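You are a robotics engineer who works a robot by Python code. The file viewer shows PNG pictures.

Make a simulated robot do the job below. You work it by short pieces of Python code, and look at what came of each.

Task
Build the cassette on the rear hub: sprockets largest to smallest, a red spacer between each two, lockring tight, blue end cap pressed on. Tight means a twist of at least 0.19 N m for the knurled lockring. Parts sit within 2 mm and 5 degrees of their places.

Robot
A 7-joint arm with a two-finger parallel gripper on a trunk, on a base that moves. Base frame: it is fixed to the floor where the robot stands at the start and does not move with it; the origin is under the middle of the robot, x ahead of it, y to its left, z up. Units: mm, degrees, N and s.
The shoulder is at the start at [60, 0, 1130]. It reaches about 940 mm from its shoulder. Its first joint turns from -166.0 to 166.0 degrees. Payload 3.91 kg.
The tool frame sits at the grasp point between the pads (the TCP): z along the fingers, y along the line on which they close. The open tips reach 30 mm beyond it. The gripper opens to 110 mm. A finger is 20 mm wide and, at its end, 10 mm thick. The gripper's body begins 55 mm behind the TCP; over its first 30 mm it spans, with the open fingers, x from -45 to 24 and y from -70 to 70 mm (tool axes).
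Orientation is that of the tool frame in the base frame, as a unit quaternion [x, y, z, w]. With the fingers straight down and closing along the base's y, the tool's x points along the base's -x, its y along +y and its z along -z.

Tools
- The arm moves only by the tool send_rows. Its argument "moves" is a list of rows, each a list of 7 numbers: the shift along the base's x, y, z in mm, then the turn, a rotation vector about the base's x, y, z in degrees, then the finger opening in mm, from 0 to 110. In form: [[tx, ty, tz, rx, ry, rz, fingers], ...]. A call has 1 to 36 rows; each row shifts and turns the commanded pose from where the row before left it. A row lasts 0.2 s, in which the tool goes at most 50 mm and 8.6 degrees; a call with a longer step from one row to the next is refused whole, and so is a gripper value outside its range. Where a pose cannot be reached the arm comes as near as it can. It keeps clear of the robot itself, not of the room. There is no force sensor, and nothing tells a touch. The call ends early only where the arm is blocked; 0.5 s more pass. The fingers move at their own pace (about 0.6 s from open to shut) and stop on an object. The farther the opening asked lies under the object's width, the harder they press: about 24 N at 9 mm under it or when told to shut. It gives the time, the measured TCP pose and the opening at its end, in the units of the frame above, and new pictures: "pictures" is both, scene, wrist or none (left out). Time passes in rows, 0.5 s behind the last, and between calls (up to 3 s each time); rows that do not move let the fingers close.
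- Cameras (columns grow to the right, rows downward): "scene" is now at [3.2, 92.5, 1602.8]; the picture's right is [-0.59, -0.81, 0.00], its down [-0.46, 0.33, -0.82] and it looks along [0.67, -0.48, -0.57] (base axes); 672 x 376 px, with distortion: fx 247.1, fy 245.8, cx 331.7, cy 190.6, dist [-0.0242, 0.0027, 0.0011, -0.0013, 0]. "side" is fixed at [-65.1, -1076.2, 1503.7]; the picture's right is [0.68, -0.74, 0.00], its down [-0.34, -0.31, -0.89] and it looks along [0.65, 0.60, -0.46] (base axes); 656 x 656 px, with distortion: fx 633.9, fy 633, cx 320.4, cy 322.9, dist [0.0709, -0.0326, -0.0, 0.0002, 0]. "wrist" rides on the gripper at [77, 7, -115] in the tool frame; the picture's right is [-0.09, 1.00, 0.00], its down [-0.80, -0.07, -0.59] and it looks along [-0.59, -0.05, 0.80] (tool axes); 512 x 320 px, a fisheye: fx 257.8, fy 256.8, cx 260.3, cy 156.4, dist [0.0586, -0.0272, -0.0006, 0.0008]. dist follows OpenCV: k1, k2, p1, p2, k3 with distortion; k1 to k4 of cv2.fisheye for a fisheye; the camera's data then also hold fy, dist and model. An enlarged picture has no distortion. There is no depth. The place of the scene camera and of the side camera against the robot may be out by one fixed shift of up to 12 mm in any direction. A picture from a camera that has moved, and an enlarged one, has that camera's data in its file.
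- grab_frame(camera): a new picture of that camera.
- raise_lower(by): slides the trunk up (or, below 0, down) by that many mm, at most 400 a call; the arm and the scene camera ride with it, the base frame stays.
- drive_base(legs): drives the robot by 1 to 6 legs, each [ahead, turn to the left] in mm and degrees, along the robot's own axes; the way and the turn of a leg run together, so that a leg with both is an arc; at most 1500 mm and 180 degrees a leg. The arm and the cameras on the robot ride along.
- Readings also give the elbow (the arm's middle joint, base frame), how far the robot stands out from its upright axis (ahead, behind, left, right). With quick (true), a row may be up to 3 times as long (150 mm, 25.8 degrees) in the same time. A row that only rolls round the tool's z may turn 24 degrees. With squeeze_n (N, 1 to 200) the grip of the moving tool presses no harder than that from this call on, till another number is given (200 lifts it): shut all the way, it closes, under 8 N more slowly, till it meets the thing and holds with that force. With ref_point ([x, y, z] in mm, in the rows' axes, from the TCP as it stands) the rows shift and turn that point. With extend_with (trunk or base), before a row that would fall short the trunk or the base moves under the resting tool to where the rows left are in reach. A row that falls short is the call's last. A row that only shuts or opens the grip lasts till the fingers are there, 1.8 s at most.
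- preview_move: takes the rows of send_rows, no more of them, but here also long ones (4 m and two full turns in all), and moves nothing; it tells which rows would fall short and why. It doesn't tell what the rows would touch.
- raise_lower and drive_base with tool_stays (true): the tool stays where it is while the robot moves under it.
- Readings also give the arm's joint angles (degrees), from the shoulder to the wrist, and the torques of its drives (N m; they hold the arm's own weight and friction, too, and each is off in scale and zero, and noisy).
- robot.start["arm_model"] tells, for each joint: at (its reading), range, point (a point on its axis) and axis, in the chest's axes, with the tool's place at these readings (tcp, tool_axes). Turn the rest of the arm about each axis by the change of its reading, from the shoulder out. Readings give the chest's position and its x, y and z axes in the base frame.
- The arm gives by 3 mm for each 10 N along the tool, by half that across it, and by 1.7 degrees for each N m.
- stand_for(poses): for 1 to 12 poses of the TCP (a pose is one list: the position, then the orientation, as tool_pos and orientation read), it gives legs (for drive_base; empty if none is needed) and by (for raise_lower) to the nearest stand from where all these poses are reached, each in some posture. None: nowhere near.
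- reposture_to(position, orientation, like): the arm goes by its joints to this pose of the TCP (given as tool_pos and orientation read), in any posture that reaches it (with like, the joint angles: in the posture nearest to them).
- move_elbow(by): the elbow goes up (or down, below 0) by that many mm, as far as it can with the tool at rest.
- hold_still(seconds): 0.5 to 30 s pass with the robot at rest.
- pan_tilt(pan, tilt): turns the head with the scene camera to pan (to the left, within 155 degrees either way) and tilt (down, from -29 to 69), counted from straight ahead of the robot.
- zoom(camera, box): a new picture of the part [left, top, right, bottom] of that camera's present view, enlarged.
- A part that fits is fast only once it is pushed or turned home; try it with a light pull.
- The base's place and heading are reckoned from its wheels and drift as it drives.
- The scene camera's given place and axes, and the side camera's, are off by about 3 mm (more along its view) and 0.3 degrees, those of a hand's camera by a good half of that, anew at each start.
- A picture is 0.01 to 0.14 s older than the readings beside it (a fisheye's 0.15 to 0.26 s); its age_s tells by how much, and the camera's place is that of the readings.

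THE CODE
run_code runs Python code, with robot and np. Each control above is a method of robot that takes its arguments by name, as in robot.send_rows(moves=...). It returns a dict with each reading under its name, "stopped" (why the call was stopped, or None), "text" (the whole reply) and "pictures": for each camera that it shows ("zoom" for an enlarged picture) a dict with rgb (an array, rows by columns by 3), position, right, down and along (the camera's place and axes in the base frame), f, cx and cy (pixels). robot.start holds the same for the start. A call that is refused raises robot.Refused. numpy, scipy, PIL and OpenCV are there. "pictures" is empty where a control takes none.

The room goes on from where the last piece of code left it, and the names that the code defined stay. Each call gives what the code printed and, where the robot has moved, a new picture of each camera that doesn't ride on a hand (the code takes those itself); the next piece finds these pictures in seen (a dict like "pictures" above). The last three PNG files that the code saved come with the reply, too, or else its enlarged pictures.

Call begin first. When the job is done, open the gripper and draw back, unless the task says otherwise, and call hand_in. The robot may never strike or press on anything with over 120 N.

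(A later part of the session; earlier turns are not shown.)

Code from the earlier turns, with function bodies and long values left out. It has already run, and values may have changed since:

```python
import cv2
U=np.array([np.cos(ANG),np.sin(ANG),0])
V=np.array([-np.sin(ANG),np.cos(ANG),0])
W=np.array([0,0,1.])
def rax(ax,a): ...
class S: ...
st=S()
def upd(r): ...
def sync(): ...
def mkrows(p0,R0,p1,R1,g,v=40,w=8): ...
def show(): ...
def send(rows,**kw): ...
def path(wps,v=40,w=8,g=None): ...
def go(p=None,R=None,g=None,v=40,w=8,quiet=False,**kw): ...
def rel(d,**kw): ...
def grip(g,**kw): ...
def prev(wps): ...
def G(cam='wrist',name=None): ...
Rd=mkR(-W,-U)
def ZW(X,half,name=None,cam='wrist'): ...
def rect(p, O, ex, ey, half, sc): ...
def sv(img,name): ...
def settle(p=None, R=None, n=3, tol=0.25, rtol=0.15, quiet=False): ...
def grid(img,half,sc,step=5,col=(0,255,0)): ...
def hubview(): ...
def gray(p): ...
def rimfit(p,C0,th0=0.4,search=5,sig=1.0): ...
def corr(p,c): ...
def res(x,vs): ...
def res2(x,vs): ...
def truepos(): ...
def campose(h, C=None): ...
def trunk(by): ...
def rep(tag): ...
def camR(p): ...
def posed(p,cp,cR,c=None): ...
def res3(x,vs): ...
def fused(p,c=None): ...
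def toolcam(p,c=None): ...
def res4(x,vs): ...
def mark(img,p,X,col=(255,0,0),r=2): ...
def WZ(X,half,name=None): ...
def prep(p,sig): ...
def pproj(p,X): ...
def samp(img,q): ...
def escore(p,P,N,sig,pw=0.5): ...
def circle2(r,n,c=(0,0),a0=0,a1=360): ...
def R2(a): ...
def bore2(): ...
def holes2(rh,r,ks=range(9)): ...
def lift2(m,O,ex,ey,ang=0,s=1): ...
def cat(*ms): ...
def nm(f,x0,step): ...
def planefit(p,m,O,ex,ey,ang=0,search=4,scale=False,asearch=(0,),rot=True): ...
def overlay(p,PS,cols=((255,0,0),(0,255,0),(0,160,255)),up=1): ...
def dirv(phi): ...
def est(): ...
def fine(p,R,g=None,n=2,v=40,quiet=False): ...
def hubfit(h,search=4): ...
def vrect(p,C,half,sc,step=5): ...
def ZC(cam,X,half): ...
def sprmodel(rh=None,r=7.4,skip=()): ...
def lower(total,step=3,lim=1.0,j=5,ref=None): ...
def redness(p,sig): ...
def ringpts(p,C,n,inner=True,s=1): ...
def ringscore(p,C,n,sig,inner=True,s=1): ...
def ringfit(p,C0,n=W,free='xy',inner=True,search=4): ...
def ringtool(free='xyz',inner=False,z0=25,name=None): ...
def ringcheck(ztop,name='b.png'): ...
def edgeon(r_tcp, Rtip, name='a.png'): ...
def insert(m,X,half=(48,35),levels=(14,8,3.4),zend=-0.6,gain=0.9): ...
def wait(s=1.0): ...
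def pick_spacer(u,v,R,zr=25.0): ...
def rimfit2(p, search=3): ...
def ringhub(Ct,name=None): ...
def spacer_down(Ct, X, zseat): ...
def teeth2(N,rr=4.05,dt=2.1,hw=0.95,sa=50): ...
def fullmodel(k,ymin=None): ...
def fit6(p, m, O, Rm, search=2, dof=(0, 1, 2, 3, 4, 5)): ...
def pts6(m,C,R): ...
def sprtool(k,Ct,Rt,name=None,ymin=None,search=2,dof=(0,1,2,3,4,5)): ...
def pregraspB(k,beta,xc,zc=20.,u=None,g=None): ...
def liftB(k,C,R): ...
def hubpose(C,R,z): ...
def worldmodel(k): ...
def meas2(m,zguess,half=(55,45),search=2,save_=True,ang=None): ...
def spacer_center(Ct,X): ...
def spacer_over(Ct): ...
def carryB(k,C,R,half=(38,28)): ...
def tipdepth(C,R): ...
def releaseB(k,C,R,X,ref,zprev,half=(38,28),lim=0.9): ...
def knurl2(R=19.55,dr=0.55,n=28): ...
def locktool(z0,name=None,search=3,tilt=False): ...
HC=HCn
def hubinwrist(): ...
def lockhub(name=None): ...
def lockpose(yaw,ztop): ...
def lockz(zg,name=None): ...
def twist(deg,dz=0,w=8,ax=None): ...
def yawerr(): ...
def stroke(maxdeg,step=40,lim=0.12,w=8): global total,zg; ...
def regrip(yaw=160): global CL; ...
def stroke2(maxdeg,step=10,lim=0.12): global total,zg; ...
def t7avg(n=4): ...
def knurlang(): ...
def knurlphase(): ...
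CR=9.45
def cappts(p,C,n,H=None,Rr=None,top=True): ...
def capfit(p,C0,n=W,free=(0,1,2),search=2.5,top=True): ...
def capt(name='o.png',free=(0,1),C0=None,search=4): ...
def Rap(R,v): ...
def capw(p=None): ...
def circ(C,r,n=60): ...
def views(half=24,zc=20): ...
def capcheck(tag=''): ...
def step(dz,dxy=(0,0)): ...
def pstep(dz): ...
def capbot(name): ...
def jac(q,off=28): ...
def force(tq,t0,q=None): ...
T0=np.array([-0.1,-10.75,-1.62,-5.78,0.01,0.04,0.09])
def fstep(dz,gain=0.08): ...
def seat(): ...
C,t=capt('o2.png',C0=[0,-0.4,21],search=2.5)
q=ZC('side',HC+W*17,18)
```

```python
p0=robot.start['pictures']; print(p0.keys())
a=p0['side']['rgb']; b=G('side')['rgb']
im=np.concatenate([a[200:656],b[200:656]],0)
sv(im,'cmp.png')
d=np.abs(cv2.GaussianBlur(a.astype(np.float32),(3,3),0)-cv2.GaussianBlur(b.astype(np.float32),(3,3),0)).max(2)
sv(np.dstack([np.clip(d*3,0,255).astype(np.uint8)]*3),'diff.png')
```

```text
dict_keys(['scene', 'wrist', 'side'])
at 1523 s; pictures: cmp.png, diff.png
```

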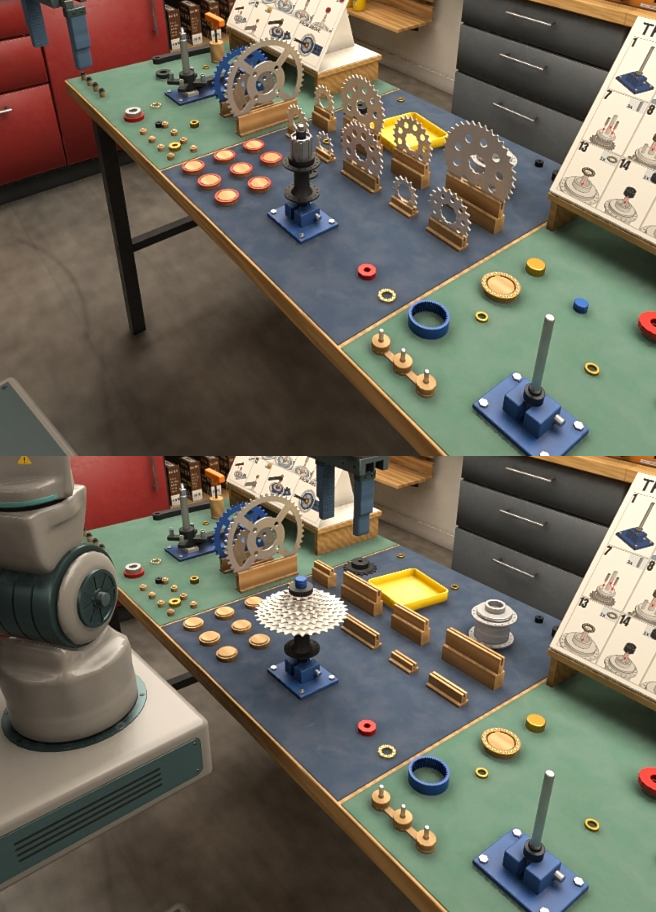

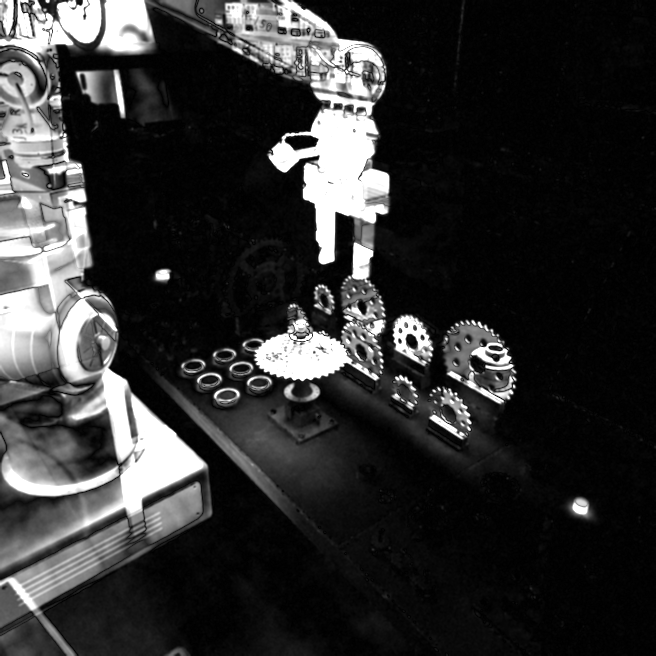

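Request:
hand_in()

```text
Handed in.
```

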